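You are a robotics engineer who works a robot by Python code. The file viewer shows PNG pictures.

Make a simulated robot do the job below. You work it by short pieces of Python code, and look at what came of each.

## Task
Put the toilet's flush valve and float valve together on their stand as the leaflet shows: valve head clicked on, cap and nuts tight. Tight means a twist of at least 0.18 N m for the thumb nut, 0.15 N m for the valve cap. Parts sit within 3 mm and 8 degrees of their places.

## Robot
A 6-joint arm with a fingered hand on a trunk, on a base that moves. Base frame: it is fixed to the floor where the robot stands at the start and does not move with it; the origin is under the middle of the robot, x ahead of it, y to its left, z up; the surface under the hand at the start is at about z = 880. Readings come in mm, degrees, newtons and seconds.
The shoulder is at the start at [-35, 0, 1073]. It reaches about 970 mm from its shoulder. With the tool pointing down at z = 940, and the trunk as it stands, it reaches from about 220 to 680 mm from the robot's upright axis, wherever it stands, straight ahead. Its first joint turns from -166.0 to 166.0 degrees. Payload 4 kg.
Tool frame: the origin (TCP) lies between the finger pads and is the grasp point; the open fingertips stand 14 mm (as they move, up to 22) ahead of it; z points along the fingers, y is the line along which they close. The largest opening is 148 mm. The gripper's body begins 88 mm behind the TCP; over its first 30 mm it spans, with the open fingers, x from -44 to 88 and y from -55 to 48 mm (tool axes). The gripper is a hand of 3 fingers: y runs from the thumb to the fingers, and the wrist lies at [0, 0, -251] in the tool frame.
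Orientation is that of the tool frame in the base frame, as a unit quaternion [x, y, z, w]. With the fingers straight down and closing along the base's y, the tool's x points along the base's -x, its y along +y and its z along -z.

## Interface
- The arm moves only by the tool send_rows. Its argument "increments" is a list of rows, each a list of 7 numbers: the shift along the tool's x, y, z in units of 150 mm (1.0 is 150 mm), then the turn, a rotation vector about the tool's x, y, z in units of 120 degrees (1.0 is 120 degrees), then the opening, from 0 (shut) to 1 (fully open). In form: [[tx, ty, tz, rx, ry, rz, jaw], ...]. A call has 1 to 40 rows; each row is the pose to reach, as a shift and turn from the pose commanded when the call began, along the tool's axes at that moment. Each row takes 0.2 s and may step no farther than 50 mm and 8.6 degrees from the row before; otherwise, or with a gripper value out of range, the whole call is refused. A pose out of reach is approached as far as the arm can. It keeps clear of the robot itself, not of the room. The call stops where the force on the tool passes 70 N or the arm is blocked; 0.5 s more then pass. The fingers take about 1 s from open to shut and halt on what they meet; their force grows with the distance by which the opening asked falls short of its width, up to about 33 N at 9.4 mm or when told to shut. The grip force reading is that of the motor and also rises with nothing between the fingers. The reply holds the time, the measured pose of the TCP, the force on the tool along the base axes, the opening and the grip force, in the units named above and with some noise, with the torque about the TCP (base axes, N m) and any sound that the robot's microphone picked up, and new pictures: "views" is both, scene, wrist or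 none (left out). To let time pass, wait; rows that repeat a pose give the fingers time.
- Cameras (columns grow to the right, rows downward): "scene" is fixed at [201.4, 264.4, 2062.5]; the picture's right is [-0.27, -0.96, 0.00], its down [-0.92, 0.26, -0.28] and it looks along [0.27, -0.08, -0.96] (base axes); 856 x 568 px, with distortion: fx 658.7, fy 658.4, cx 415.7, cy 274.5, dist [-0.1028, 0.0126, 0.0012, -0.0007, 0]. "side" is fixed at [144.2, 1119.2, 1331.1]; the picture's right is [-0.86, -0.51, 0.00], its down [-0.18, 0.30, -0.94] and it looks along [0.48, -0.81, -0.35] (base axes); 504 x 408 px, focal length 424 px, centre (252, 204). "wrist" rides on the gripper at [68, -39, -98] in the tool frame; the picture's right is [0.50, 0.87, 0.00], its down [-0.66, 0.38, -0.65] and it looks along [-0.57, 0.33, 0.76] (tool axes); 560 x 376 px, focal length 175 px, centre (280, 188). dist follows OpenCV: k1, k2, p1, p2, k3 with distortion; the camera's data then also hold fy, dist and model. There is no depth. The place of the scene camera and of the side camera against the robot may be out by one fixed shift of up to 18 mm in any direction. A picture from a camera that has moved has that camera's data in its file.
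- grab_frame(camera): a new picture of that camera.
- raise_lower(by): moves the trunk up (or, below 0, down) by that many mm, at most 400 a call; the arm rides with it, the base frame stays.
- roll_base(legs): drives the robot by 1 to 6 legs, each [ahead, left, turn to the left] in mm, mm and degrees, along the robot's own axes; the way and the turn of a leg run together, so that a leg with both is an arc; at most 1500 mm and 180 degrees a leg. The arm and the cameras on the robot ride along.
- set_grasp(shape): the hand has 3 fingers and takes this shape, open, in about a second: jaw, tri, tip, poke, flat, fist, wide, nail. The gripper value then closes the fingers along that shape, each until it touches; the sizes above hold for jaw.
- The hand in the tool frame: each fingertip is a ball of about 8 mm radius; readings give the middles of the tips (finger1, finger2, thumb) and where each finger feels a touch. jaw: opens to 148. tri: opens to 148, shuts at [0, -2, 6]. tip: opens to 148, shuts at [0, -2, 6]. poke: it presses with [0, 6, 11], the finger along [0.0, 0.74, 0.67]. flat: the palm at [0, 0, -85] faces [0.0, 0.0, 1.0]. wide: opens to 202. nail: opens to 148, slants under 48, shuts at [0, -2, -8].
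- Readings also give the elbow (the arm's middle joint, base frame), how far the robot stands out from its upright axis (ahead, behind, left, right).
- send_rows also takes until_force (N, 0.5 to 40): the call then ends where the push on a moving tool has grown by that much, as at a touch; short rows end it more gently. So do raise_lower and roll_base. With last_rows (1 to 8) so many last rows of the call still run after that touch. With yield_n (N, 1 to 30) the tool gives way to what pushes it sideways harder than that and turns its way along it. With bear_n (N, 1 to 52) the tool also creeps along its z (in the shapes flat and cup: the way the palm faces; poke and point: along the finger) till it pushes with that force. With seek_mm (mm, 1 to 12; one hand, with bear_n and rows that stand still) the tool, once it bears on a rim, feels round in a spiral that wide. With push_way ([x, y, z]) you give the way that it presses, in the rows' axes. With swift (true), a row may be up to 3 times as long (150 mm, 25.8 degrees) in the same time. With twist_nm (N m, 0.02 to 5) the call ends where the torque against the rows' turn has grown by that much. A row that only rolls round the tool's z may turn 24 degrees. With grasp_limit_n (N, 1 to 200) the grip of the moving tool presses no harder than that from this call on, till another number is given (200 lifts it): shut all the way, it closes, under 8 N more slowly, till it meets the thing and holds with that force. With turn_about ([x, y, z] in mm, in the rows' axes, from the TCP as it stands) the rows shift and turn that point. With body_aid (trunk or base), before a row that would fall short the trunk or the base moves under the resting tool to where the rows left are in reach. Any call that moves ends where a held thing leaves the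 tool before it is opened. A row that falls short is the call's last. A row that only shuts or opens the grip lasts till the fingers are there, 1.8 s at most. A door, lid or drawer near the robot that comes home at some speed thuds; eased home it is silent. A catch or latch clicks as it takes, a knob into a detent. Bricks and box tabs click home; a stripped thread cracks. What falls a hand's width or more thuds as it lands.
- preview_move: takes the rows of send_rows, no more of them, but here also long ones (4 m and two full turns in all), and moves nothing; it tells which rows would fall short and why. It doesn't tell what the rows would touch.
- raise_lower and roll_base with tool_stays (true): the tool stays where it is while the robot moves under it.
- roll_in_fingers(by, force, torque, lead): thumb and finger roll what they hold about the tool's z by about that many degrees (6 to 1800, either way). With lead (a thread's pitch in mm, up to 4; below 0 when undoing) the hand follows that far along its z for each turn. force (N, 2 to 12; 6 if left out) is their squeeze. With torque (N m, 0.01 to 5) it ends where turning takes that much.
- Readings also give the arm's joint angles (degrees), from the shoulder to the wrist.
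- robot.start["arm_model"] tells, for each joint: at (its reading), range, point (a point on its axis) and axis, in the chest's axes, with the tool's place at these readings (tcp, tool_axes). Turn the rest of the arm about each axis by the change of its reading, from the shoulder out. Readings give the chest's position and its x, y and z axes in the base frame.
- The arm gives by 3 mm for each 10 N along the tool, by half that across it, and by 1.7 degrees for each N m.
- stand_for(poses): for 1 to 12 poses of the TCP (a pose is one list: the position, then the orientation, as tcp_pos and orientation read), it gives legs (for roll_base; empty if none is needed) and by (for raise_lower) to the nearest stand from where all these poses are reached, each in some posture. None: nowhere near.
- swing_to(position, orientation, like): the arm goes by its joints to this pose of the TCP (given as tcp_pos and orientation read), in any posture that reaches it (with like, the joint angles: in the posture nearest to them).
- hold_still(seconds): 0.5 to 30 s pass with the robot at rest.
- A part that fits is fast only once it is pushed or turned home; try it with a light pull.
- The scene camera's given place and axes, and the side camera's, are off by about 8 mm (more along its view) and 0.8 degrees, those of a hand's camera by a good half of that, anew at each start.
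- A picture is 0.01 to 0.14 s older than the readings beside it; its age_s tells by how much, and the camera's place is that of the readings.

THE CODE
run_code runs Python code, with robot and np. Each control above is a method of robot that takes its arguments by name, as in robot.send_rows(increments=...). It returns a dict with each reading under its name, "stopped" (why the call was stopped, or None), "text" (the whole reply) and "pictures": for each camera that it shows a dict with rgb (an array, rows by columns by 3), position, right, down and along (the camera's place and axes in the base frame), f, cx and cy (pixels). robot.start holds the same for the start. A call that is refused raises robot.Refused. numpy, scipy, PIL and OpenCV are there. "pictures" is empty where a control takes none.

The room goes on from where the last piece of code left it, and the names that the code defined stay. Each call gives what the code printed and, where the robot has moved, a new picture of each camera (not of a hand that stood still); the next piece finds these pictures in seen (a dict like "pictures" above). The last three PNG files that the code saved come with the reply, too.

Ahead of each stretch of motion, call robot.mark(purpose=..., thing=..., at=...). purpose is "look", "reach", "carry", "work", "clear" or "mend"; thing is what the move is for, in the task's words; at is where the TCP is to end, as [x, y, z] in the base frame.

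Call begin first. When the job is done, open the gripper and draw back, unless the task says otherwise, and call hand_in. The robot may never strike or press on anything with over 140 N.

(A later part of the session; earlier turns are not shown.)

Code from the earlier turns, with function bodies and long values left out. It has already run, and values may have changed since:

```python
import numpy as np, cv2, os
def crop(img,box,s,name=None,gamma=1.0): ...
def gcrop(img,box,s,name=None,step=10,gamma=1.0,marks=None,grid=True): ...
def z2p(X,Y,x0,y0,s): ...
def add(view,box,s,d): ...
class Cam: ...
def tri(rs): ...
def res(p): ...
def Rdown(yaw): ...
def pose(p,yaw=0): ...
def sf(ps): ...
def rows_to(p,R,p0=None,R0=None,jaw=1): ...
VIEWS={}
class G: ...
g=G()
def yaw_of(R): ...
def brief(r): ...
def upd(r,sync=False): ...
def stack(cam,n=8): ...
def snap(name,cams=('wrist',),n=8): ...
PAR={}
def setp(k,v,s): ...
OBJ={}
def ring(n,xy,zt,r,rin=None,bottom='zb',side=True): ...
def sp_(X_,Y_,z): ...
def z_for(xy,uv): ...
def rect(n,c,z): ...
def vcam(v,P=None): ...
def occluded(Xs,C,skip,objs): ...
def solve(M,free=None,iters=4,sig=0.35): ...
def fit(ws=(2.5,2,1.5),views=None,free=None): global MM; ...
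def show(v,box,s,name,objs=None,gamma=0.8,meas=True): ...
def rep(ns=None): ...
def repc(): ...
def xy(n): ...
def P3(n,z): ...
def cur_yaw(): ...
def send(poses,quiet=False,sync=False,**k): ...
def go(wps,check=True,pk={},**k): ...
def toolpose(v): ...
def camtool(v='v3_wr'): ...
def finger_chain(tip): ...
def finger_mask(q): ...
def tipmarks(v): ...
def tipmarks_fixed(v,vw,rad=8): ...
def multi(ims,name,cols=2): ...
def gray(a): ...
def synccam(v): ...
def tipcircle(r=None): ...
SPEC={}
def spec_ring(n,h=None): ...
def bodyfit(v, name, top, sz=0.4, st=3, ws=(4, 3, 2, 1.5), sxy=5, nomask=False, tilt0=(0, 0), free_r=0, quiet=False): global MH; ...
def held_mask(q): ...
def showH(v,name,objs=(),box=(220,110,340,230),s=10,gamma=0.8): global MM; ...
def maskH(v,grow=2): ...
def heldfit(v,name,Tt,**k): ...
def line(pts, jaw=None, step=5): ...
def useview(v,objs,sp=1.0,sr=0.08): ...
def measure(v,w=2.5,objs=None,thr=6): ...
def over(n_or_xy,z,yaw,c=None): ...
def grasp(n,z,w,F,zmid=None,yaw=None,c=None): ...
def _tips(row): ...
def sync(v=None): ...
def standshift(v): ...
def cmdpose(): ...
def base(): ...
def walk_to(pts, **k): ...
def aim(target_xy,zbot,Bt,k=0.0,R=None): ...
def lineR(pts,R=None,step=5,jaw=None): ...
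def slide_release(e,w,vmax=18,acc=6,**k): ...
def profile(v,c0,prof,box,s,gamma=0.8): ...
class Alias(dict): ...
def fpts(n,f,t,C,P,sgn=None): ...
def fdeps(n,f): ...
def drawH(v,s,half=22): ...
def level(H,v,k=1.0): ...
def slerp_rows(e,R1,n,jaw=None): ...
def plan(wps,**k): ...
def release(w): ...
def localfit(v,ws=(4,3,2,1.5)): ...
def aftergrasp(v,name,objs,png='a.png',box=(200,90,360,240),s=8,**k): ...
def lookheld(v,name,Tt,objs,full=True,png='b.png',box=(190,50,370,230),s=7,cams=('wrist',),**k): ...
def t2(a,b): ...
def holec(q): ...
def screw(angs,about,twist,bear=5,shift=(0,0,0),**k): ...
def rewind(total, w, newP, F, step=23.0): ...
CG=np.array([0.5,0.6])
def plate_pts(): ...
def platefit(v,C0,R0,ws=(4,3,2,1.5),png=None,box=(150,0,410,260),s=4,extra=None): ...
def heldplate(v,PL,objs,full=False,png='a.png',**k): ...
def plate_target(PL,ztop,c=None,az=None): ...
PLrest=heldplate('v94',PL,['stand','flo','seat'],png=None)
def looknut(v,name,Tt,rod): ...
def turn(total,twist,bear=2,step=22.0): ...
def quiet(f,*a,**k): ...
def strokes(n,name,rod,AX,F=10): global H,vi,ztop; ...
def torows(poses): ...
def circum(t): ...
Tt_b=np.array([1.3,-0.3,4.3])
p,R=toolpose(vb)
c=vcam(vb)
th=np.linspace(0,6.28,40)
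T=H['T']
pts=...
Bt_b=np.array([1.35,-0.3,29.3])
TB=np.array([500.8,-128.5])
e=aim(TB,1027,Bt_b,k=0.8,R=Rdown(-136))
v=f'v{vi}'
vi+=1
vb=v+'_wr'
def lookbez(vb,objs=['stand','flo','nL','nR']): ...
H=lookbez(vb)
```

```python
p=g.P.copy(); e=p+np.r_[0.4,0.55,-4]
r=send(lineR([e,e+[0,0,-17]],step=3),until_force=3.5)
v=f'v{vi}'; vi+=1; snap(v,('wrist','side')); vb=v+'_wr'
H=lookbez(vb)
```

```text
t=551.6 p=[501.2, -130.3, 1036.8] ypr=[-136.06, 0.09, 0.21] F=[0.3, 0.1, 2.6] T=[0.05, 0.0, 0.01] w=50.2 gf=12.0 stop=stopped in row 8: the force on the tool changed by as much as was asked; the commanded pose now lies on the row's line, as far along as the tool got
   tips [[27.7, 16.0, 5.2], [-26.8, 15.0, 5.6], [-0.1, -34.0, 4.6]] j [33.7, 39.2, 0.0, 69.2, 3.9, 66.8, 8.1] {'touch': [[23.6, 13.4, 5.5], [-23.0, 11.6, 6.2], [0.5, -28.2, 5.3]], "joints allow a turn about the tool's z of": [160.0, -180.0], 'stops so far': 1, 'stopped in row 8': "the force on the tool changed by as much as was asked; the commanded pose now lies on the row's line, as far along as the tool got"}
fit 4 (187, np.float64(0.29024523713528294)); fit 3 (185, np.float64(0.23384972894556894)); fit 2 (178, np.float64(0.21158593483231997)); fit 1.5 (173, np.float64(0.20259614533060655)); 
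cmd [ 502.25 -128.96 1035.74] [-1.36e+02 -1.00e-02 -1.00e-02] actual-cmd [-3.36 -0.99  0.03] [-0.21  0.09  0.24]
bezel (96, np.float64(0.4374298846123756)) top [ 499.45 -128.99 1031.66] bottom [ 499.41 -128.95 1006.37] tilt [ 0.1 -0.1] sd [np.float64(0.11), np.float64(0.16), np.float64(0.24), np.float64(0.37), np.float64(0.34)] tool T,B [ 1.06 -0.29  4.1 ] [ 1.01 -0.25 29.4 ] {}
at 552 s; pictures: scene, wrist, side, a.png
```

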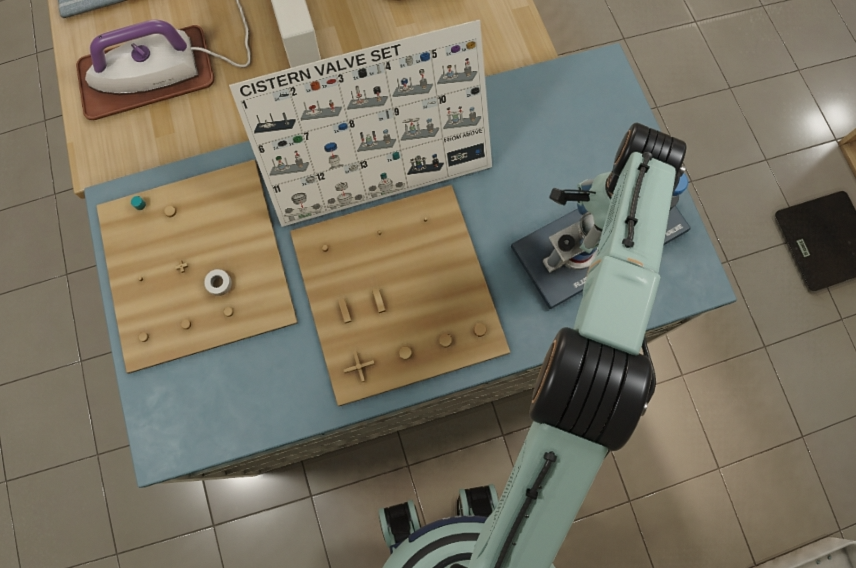

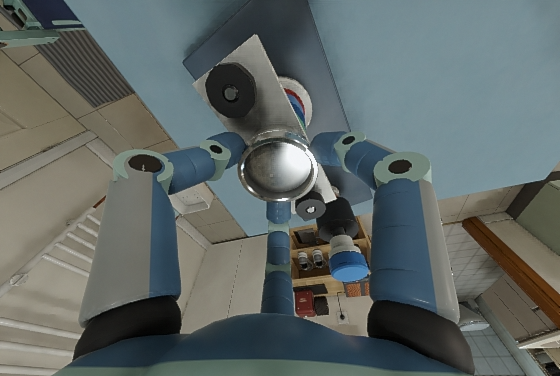

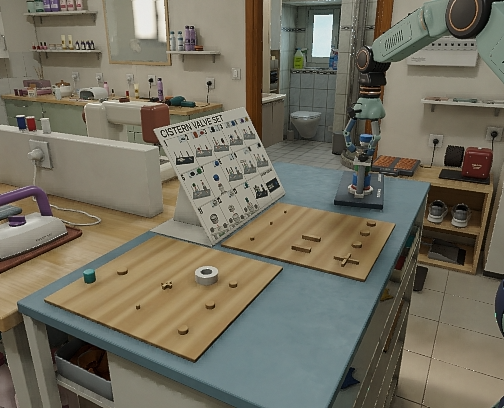

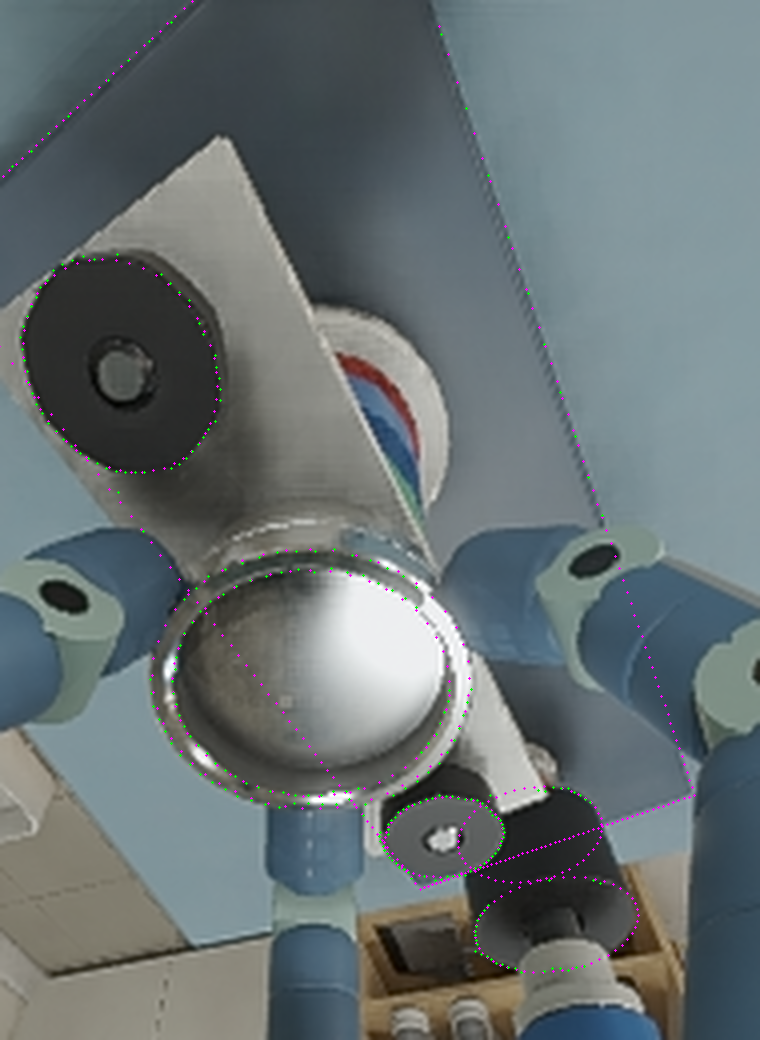

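```python
p=g.P.copy()
ew=over('wring',950,-136,CG)+[1.5,0.5,0]
test=plan([(np.r_[p[:2],1085],-136,60,35),(np.r_[ew[:2]-[8,60],1000],-136,62,90),(ew,-136,62),(np.r_[ew[:2],905],-136,62)])
print(len(test),robot.preview_move(increments=torows(test))['text'])
```

```text
22 every row is in reach
fingertips at the last pose, as now bent (base frame): [[642.0, 534.0, 900.0], [601.0, 496.0, 899.0], [587.0, 550.0, 900.0]]
at 552 s; pictures: scene, wrist, side
```

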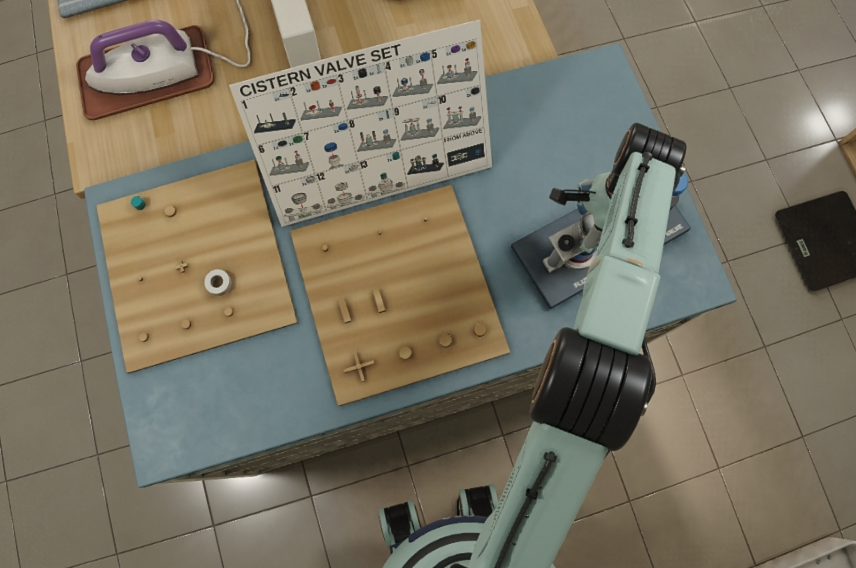

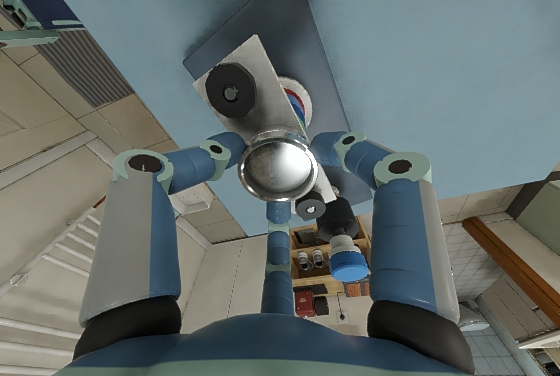

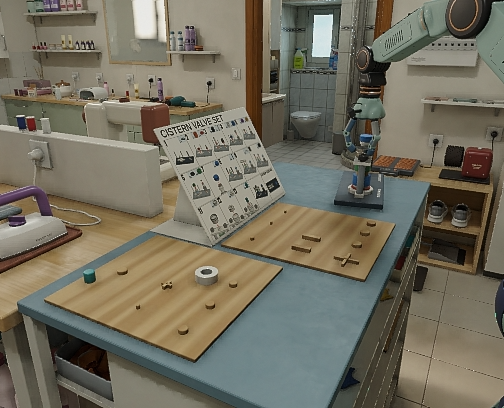

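```python
robot.mark(purpose='clear',thing='chrome bezel',at=[float(p[0]),float(p[1]),1085])
r=slide_release(p+[0.7,0.2,0.3],60)
v=f'v{vi}'; vi+=1; snap(v); vb=v+'_wr'
H=lookbez(vb); vbez=vb; BZ=H['T'].copy()
```

```text
t=552.8 p=[503.4, -128.4, 1035.6] ypr=[-136.06, 0.09, 0.21] F=[-0.8, -0.3, 0.3] T=[0.02, -0.02, 0.01] w=59.5 gf=0.0 stop=None
   tips [[32.4, 18.4, 6.2], [-32.9, 18.0, 6.4], [-0.3, -37.9, 6.4]] j [33.6, 39.2, 0.0, 69.1, 3.8, 66.9, 8.3] {"joints allow a turn about the tool's z of": [160.0, -180.0], 'stops so far': 1}
fit 4 (198, np.float64(0.3310838882837692)); fit 3 (197, np.float64(0.3101193540586282)); fit 2 (190, np.float64(0.28822099210946195)); fit 1.5 (182, np.float64(0.2668101531674551)); 
cmd [ 502.86 -128.65 1036.21] [-1.36e+02 -1.00e-02  1.00e-02] actual-cmd [-2.68 -0.58 -0.55] [-0.18  0.1   0.18]
bezel (112, np.float64(0.3397407486138362)) top [ 500.48 -128.79 1031.59] bottom [ 500.52 -128.63 1006.29] tilt [-0.1 -0.4] sd [np.float64(0.08), np.float64(0.15), np.float64(0.22), np.float64(0.35), np.float64(0.33)] tool T,B [ 0.51 -0.09  4.07] [ 0.62 -0.1  29.37] {}
at 553 s; pictures: scene, wrist, side, a.png
```

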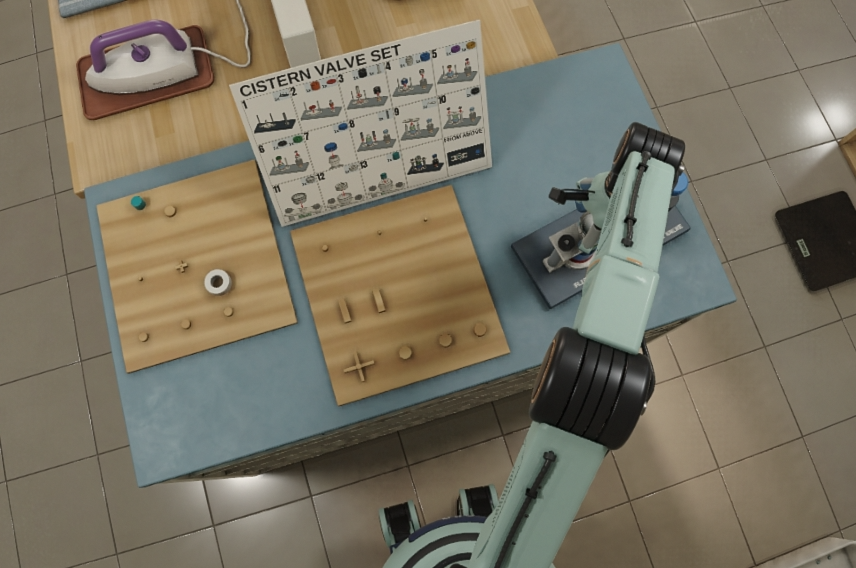

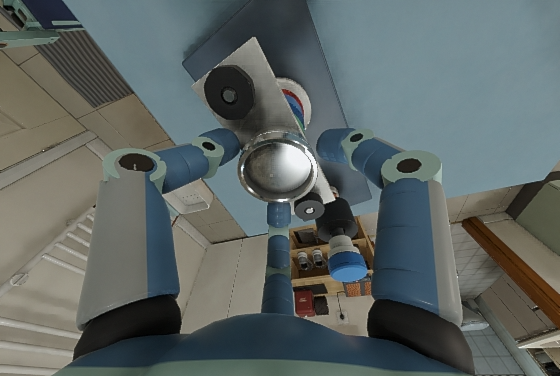

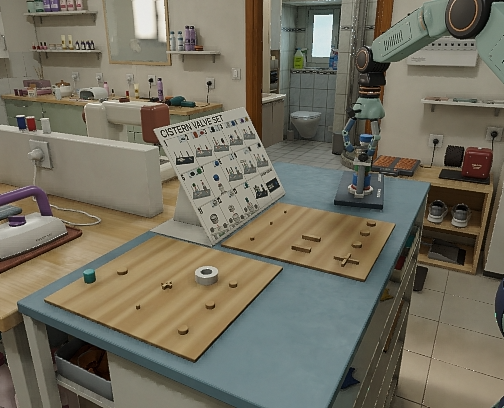

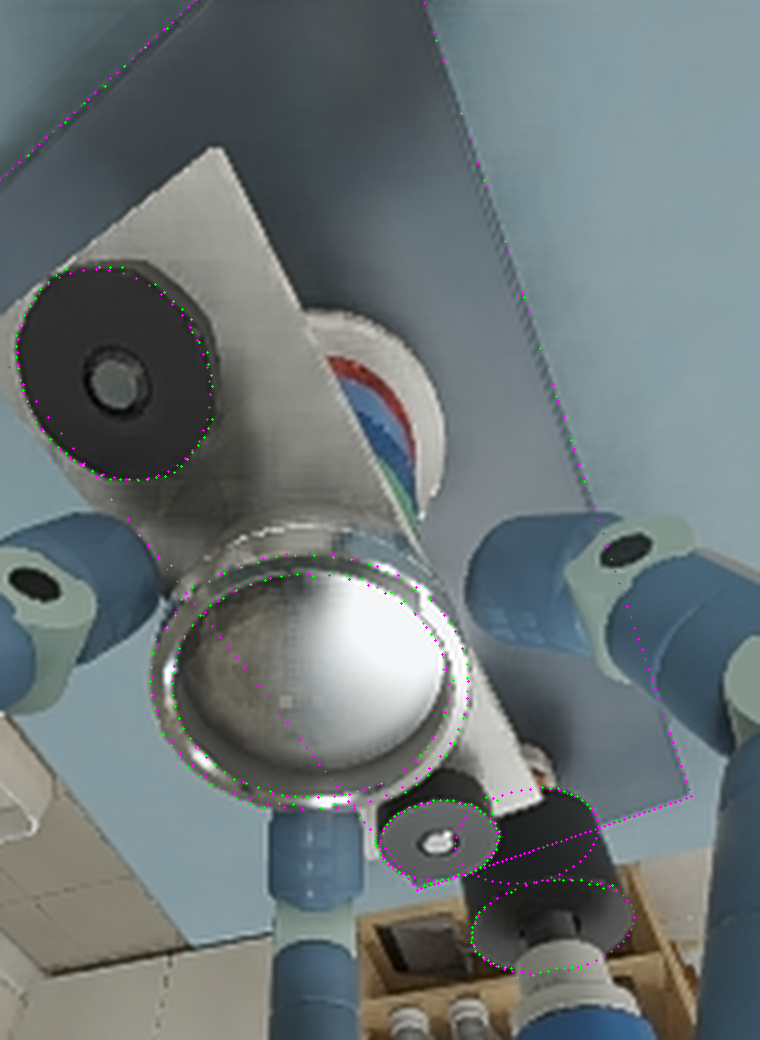

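```python
p=g.P.copy()
ew=over('wring',948,-136,CG)+[1.5,0.5,0]
robot.mark(purpose='reach',thing='white ring',at=[float(ew[0]),float(ew[1]),908.7])
r=go([(np.r_[p[:2],1090],-136,60,32),(np.r_[ew[:2]-[8,60],1000],-136,60,90),(ew,-136,60)],pk=dict(acc=9))
v=f'v{vi}'; vi+=1; snap(v,('wrist','scene','side')); vb=v+'_wr'
useview(vb,['LB','wring']); localfit(vb); sync(vb)
spec_ring('wring'); print(SPEC['wring'])
H=bodyfit(vb,'wring',P3('wring',PAR['wring.z']),st=0.3,nomask=True)
showH(vb,'a.png',box=(220,100,340,200),s=9)
gcrop(VIEWS[v+'_sc']['rgb'],(530,170,700,290),6,'b.png',grid=False)
```

```text
t=557.5 p=[610.7, 525.4, 948.6] ypr=[-136.06, 0.09, 0.21] F=[-0.8, 0.3, -0.8] T=[-0.04, 0.0, -0.01] w=60.1 gf=0.1 stop=None
   tips [[32.4, 19.2, 6.5], [-33.6, 18.7, 5.4], [-0.3, -37.9, 6.4]] j [-28.8, 55.4, 0.0, 52.1, -3.0, 67.2, 73.0] {"joints allow a turn about the tool's z of": [100.0, -240.0], 'stops so far': 1}
fit 4 (166, np.float64(0.14147949955007677)); fit 3 (166, np.float64(0.15958439161771237)); fit 2 (166, np.float64(0.1615038007131761)); fit 1.5 (165, np.float64(0.15787882397093816)); 
cmd [610.37 525.63 947.61] [-1.3601e+02  2.0000e-02 -0.0000e+00] actual-cmd [-2.8  -0.79  0.69] [-0.12  0.    0.12]
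{'F': [('circ', 0, np.float64(22.823635637728454), 'all'), ('circ', np.float64(17.221712589353388), np.float64(22.823635637728454), 'near'), ('sil', np.float64(17.221712589353388), 0, np.float64(22.823635637728454)), ('circ', 0, np.float64(11.570853692097112), 'all')], 'h': np.float64(17.221712589353388)}
wring (139, np.float64(0.15898700550137668)) top [609.53 525.24 903.06] bottom [609.5  525.18 885.84] tilt [0.1 0.2] sd [np.float64(0.07), np.float64(0.13), np.float64(0.26), np.float64(0.27), np.float64(0.25)] tool T,B [ 1.63  1.15 45.25] [ 1.55  1.2  62.47] {}
at 557 s; pictures: scene, wrist, side, a.png, b.png
```

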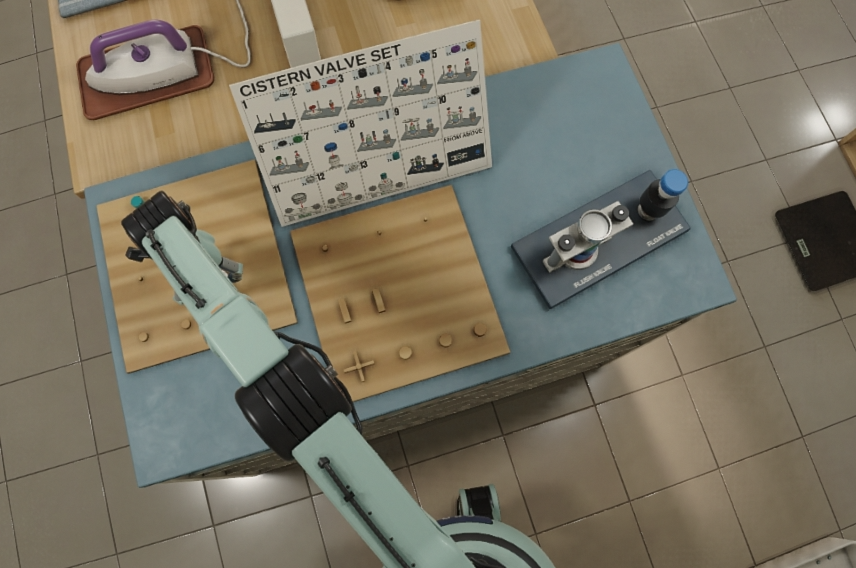

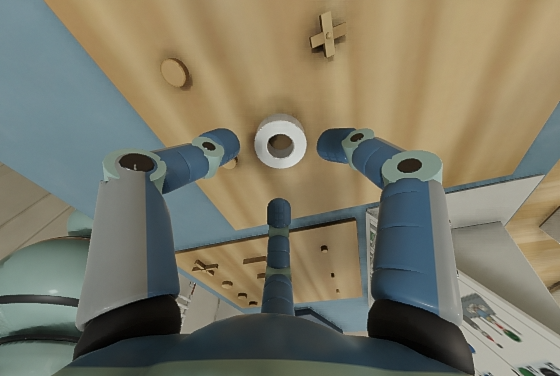

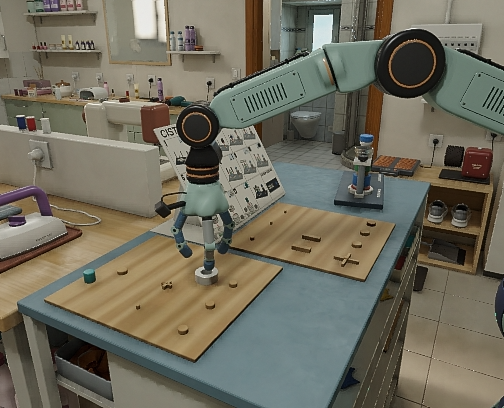

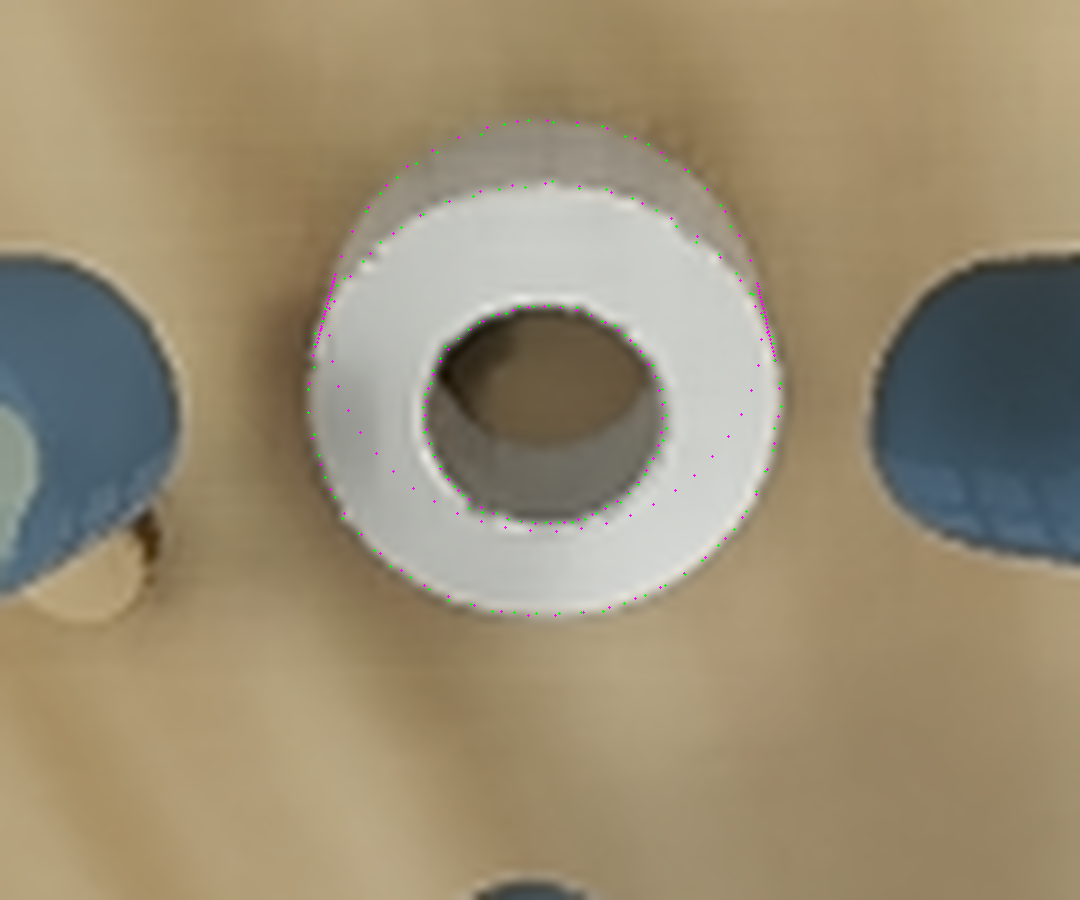

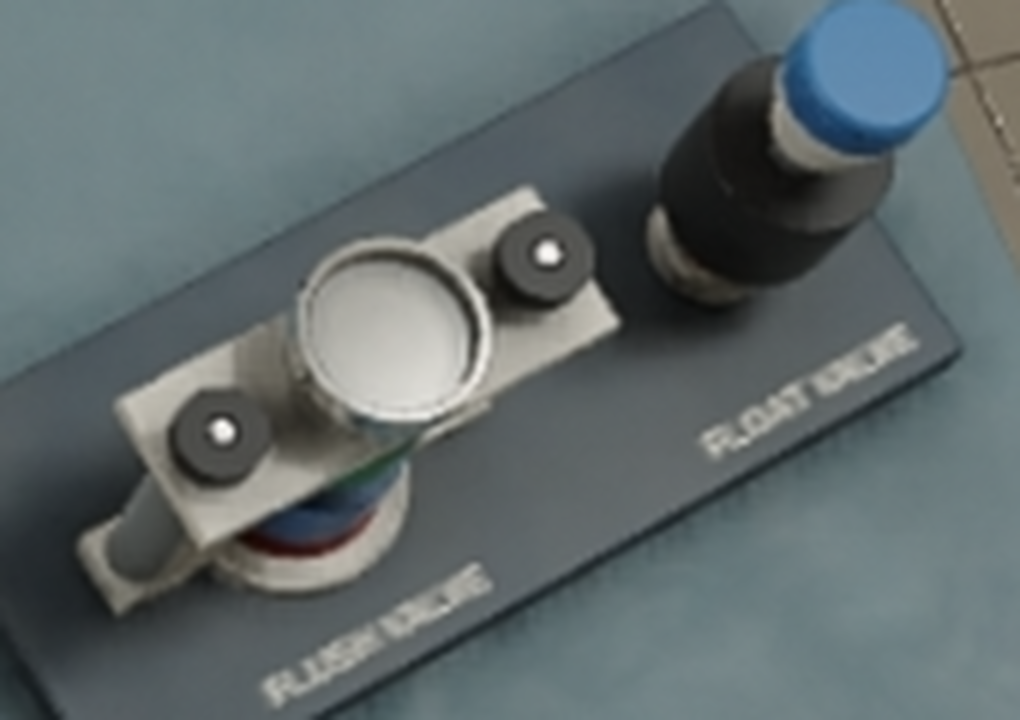

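```python
tgt=H['T'][:2]-np.array([-2.5,-0.9])
r=grasp(tgt,909.0,56,11,c=(1.0,0.5),yaw=-136)
v=f'v{vi}'; vi+=1
H=aftergrasp(v,'wring',['LB'],box=(215,100,345,220),s=8)
Tt_w,Bt_w=H['Tt'].copy(),H['Bt'].copy()
```

```text
t=559.8 p=[610.8, 526.6, 909.8] ypr=[-136.06, 0.09, 0.21] F=[-0.9, 0.2, -0.4] T=[-0.01, -0.03, 0.0] w=42.0 gf=11.1 stop=None
   tips [[25.0, 14.3, 5.2], [-24.0, 13.2, 5.0], [0.0, -27.1, 5.9]] j [-28.7, 58.5, 0.0, 52.3, -3.0, 63.8, 73.1] {'touch': [[20.8, 11.5, 5.0], [-18.7, 10.8, 5.5], [-0.3, -22.7, 5.8]], "joints allow a turn about the tool's z of": [100.0, -240.0], 'stops so far': 1}
fit 3 (20, np.float64(0.04910242406933231)); fit 2 (20, np.float64(0.05324568154067809)); fit 1.5 (20, np.float64(0.05256564760139215)); 
wring (120, np.float64(0.16288669027971822)) top [611.09 526.46 903.25] bottom [611.1  526.02 886.03] tilt [-0.   1.4] sd [np.float64(0.09), np.float64(0.14), np.float64(0.22), np.float64(0.5), np.float64(0.37)] tool T,B [2.16 0.99 6.59] [ 1.84  1.37 23.8 ] {}
cmd [610.9  525.82 909.3 ] [-1.3599e+02  0.0000e+00  2.0000e-02] actual-cmd [-2.05 -0.18  0.53] [-0.13  0.07  0.19]
[[25.0, 14.0, 4.9], [-24.2, 13.8, 5.0], [-0.0, -27.1, 6.0]]
at 560 s; pictures: scene, wrist, side, a.png
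```

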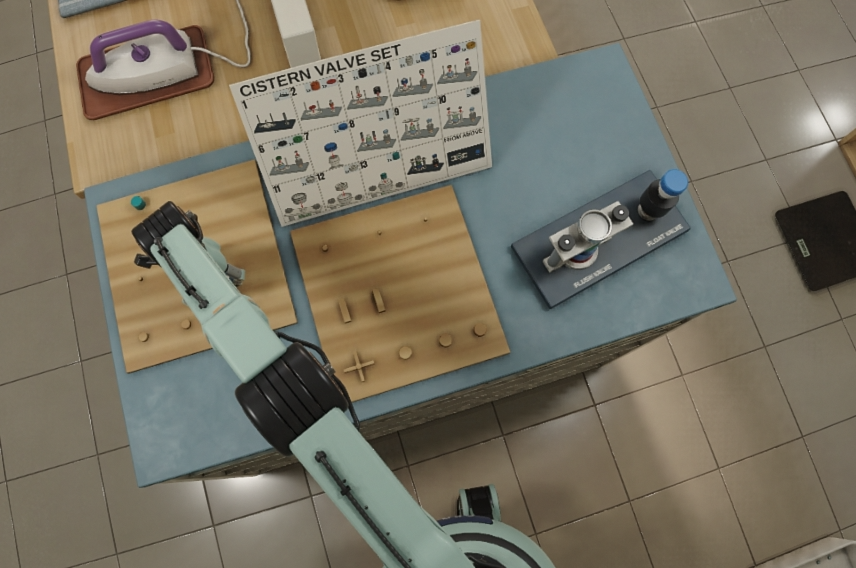

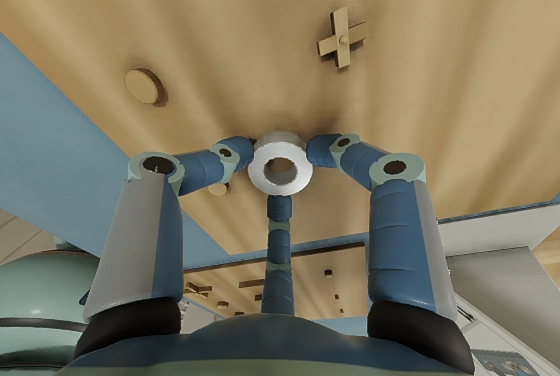

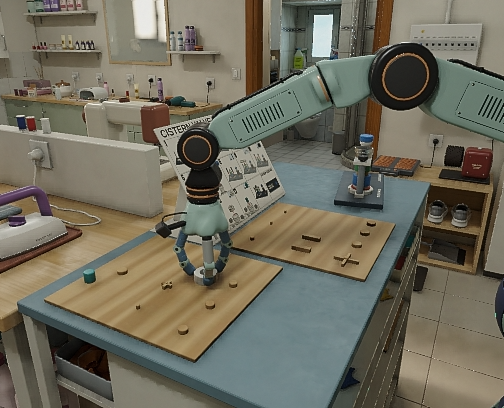

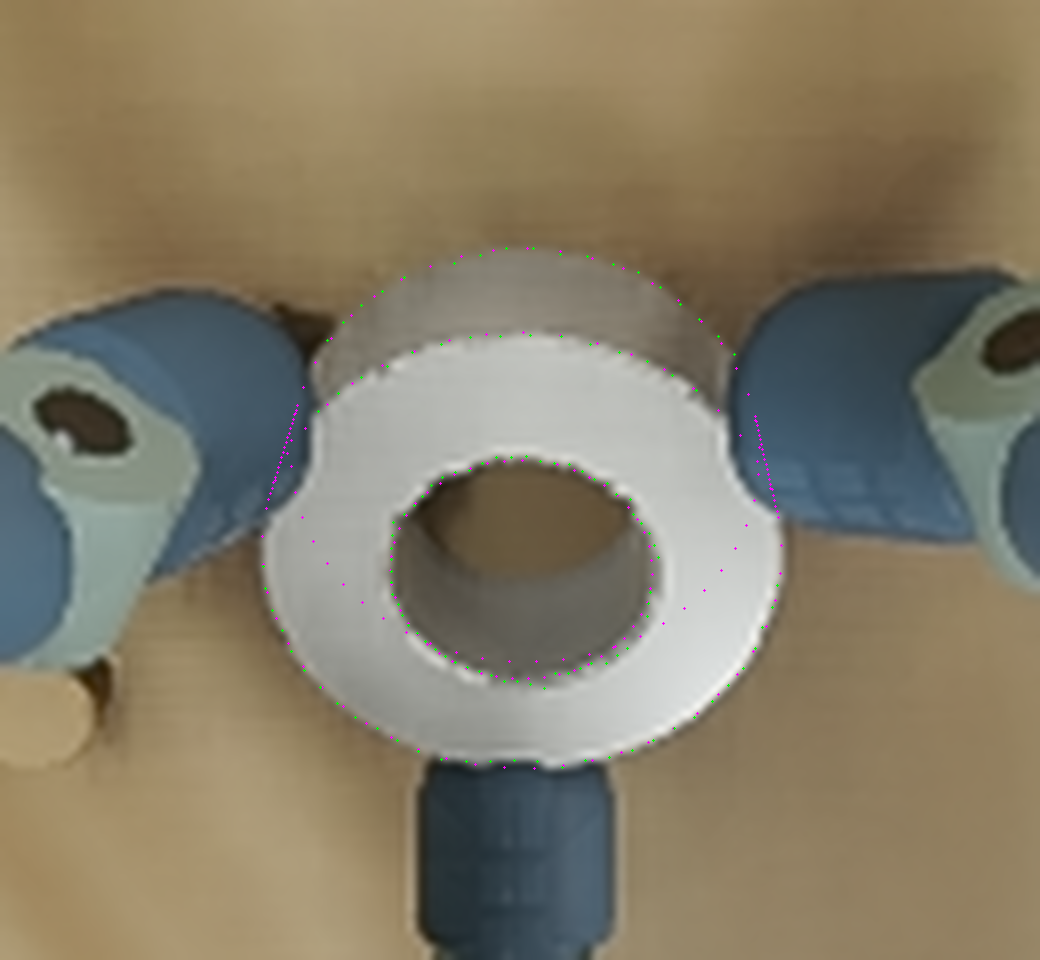

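```python
robot.mark(purpose='carry',thing='white ring',at=[502,-129,1046])
p=g.P.copy()
Bt_w=np.array([2.0,1.2,23.8]); Tt_w=np.array([2.1,1.0,6.6])
e=np.r_[BZ[:2],1041.5]-Rdown(-136).apply(Bt_w)+[2.0,0.7,1.0]; print(e)
r=go([(np.r_[p[:2],975],-136,0,40),(np.r_[e[:2]+[8,50],1092],-136,0,60),(np.r_[e[:2],1085],-136,0,15),(e,-136,0)],pk=dict(acc=8))
ring('bzs',BZ[:2],BZ[2],27.4,rin=24.0,bottom=None)
v=f'v{vi}'; vi+=1
H=lookheld(v,'wring',Tt_w,['stand','flo','nL','nR'],full=False,png=None,cams=('wrist','side')); vb=v+'_wr'
showH(vb,'a.png',['stand','flo','nL','nR','bzs'],box=(200,40,370,260),s=5)
```

```text
[ 500.2096692  -128.61819594 1066.3       ]
t=564.7 p=[501.0, -128.2, 1064.8] ypr=[-136.21, 0.11, -0.04] F=[0.0, -0.1, -0.3] T=[0.0, -0.02, 0.0] w=42.4 gf=11.1 stop=None
   tips [[24.8, 15.3, 4.8], [-24.0, 13.2, 5.0], [0.2, -26.9, 5.7]] j [33.7, 37.3, 0.0, 67.7, 3.6, 70.0, 8.3] {'touch': [[20.4, 12.2, 5.1], [-18.3, 11.8, 4.6], [-0.3, -21.5, 5.0]], "joints allow a turn about the tool's z of": [160.0, -180.0], 'stops so far': 1}
fit 4 (189, np.float64(0.33834240223638284)); fit 3 (188, np.float64(0.2783950614407714)); fit 2 (182, np.float64(0.25073748045908467)); fit 1.5 (173, np.float64(0.23384979154607305)); 
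cmd [ 500.09 -128.65 1066.18] [-1.36e+02 -1.00e-02 -0.00e+00] actual-cmd [-2.18  0.24 -1.98] [-0.12  0.02 -0.05]
wring (120, np.float64(0.22018621457116652)) top [ 500.53 -127.78 1057.99] bottom [ 500.49 -128.17 1040.77] tilt [0.1 1.3] sd [np.float64(0.09), np.float64(0.14), np.float64(0.21), np.float64(0.56), np.float64(0.4)] tool T,B [2.32 1.36 6.21] [ 2.04  1.61 23.43] {}
at 565 s; pictures: scene, wrist, side, a.png
```

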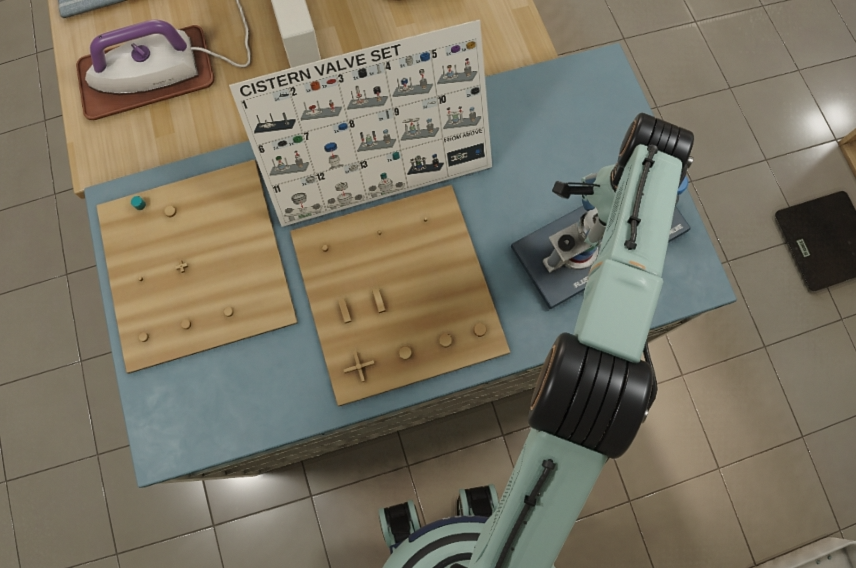

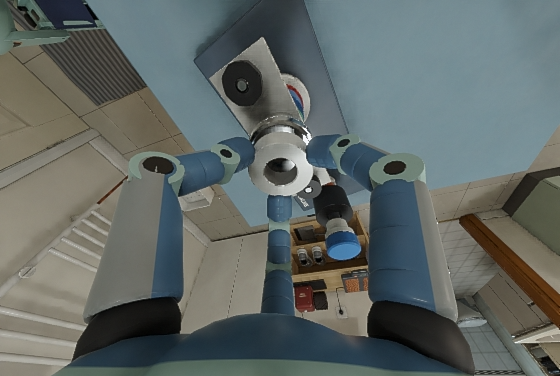

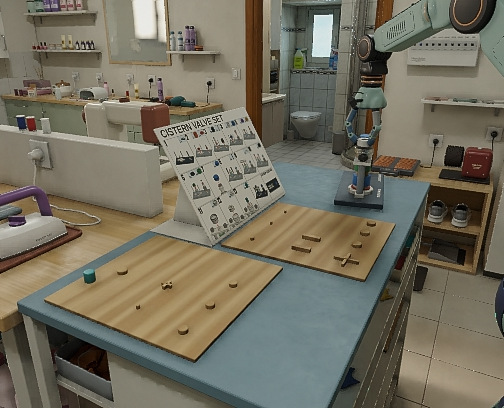

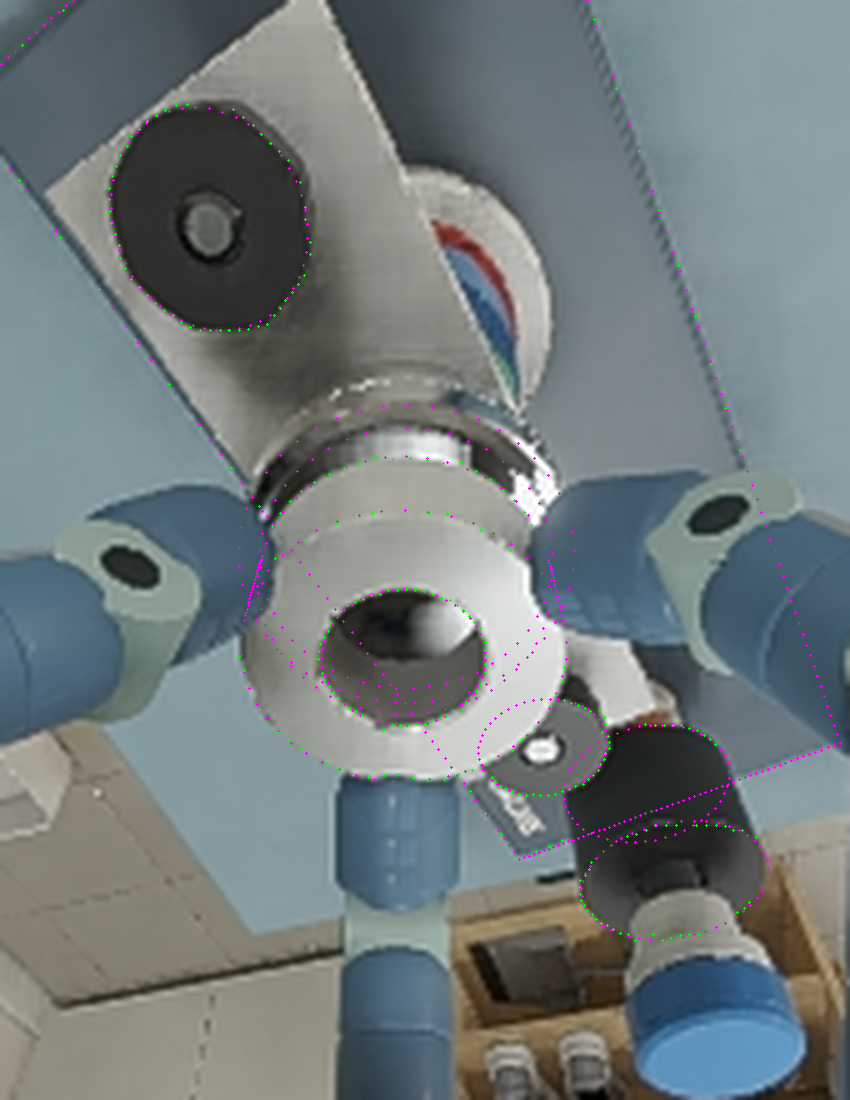

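```python
p=g.P.copy(); e=p+np.r_[0.6,-0.2,-4]
r=send(lineR([e,e+[0,0,-15]],step=2.5),until_force=2.5)
v=f'v{vi}'; vi+=1
H=lookheld(v,'wring',Tt_w,['stand','flo','nL','nR'],full=False,png=None,cams=('wrist','side')); vb=v+'_wr'
showH(vb,'a.png',['stand','flo','nL','nR','bzs'],box=(200,40,370,260),s=5)
```

```text
t=566.9 p=[501.2, -130.1, 1053.3] ypr=[-136.21, -0.04, -0.11] F=[-0.1, -0.5, 0.4] T=[0.02, -0.02, -0.01] w=42.4 gf=10.9 stop=stopped in row 8: the force on the tool changed by as much as was asked; the commanded pose now lies on the row's line, as far along as the tool got
   tips [[25.3, 14.2, 4.8], [-24.0, 13.2, 5.0], [0.2, -26.9, 5.7]] j [33.8, 38.2, 0.0, 68.3, 3.7, 68.4, 8.2] {'touch': [[21.2, 10.4, 6.0], [-19.0, 12.3, 4.7], [-0.6, -21.8, 4.8]], "joints allow a turn about the tool's z of": [160.0, -180.0], 'stops so far': 1, 'stopped in row 8': "the force on the tool changed by as much as was asked; the commanded pose now lies on the row's line, as far along as the tool got"}
fit 4 (186, np.float64(0.33479885346173266)); fit 3 (186, np.float64(0.2951751626453569)); fit 2 (183, np.float64(0.2546426751431281)); fit 1.5 (177, np.float64(0.2370351068632321)); 
cmd [ 500.87 -128.72 1052.04] [-1.36e+02  0.00e+00 -1.00e-02] actual-cmd [-2.19 -1.54 -0.66] [-0.18 -0.04 -0.09]
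wring (121, np.float64(0.20796608108361525)) top [ 501.39 -129.38 1045.03] bottom [ 501.44 -129.94 1027.82] tilt [-0.2  1.9] sd [np.float64(0.09), np.float64(0.14), np.float64(0.23), np.float64(0.6), np.float64(0.4)] tool T,B [2.57 1.23 6.35] [ 2.24  1.64 23.57] {}
at 567 s; pictures: scene, wrist, side, a.png
```

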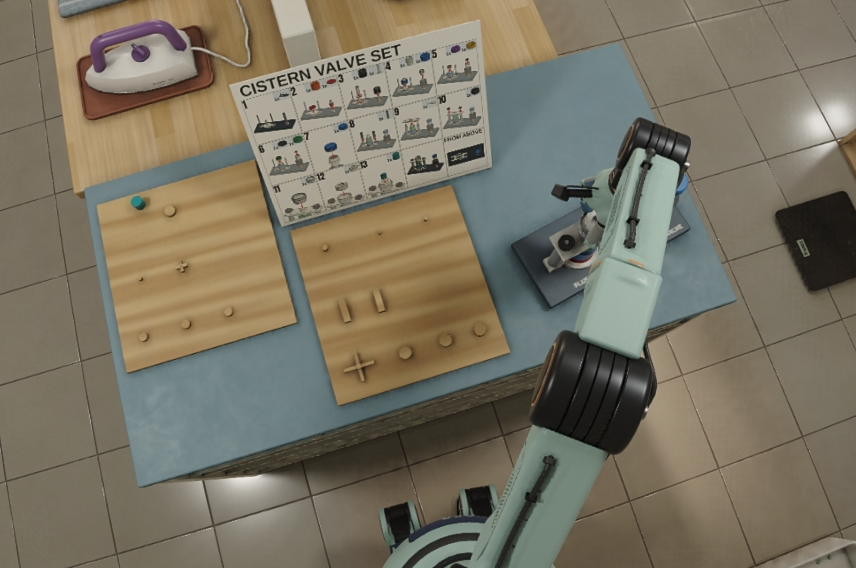

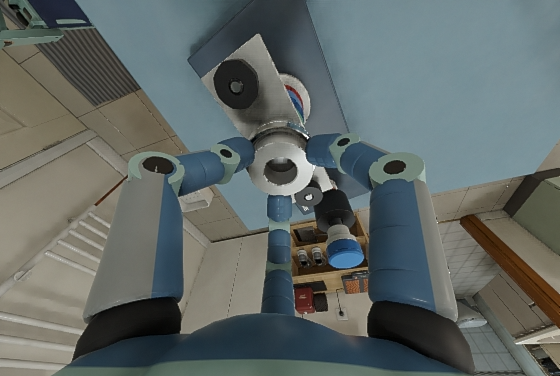

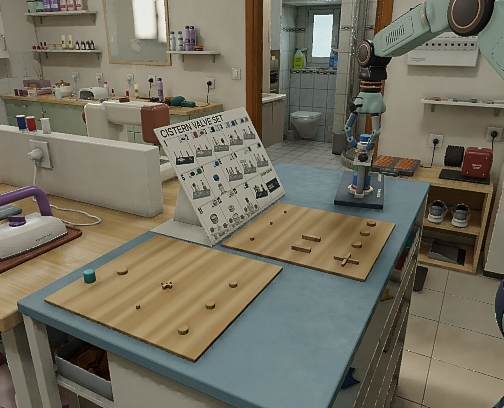

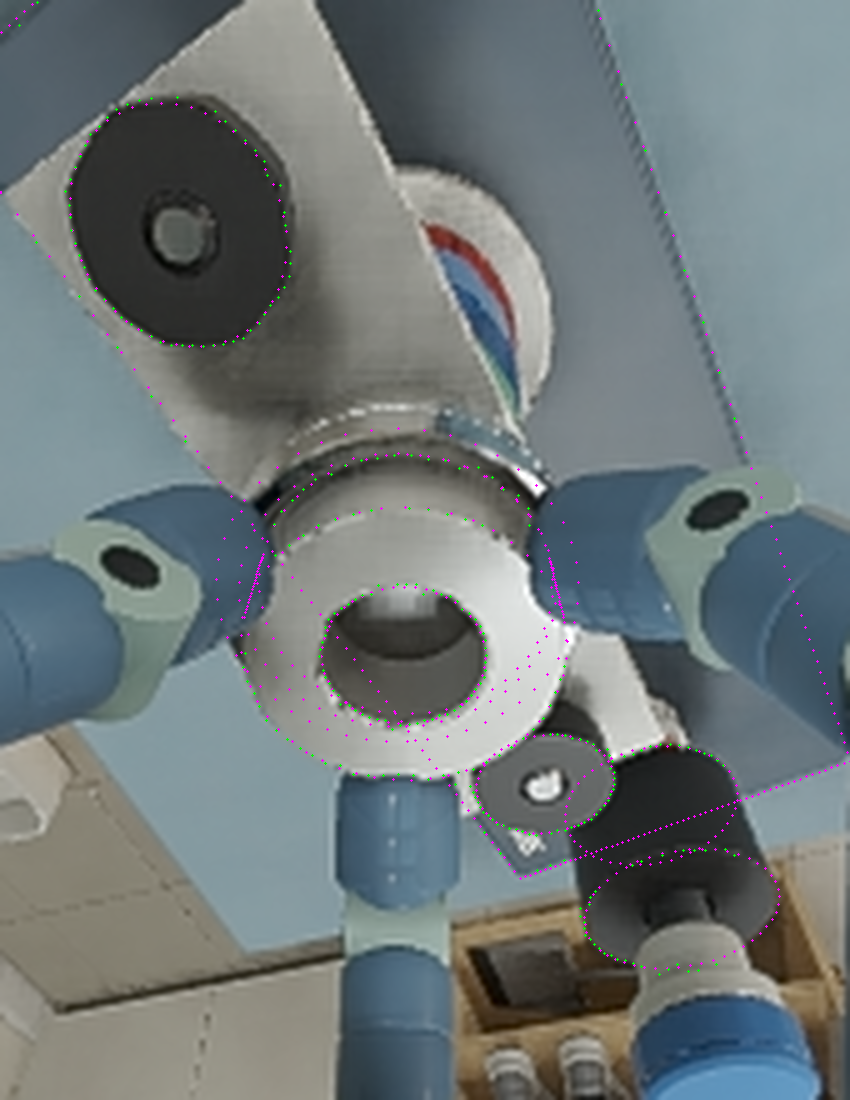

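```python
p=g.P.copy()
r=slide_release(p+[-0.7,0.9,-1.6],52)
v=f'v{vi}'; vi+=1
Tw=np.array([2.3,1.2,10.5])
SPEC['wtop']=dict(F=[('circ',0,22.82,'all'),('circ',0,11.57,'all')],h=17.2)
H=lookheld(v,'wtop',Tw,['stand','flo','nL','nR'],full=False,png=None,cams=('wrist','side'),sz=3); vb=v+'_wr'
showH(vb,'a.png',['stand','flo','nL','nR','bzs'],box=(200,40,370,260),s=5)
```

```text
t=568.1 p=[499.7, -128.7, 1051.0] ypr=[-136.21, 0.11, -0.04] F=[0.1, -0.2, 0.0] T=[0.02, -0.01, -0.02] w=52.7 gf=0.1 stop=None
   tips [[29.6, 17.1, 5.4], [-29.4, 16.5, 5.9], [1.1, -33.7, 6.5]] j [33.7, 38.0, 0.0, 68.9, 3.6, 68.1, 8.3] {"joints allow a turn about the tool's z of": [160.0, -180.0], 'stops so far': 1}
fit 4 (199, np.float64(0.39607029985539594)); fit 3 (200, np.float64(0.2929037048536921)); fit 2 (198, np.float64(0.2612470096029448)); fit 1.5 (191, np.float64(0.2515452350384526)); 
cmd [ 500.   -128.04 1050.28] [-136.   -0.    0.] actual-cmd [-2.17 -0.89 -0.31] [-0.15 -0.02 -0.08]
wtop (118, np.float64(0.23524917748801602)) top [ 499.86 -127.74 1043.  ] bottom [ 500.14 -128.05 1025.8 ] tilt [-0.9  1. ] sd [np.float64(0.12), np.float64(0.3), np.float64(0.46), np.float64(0.69), np.float64(0.64)] tool T,B [2.29 0.55 6.97] [ 2.29  0.94 24.16] {}
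at 568 s; pictures: scene, wrist, side, a.png
```

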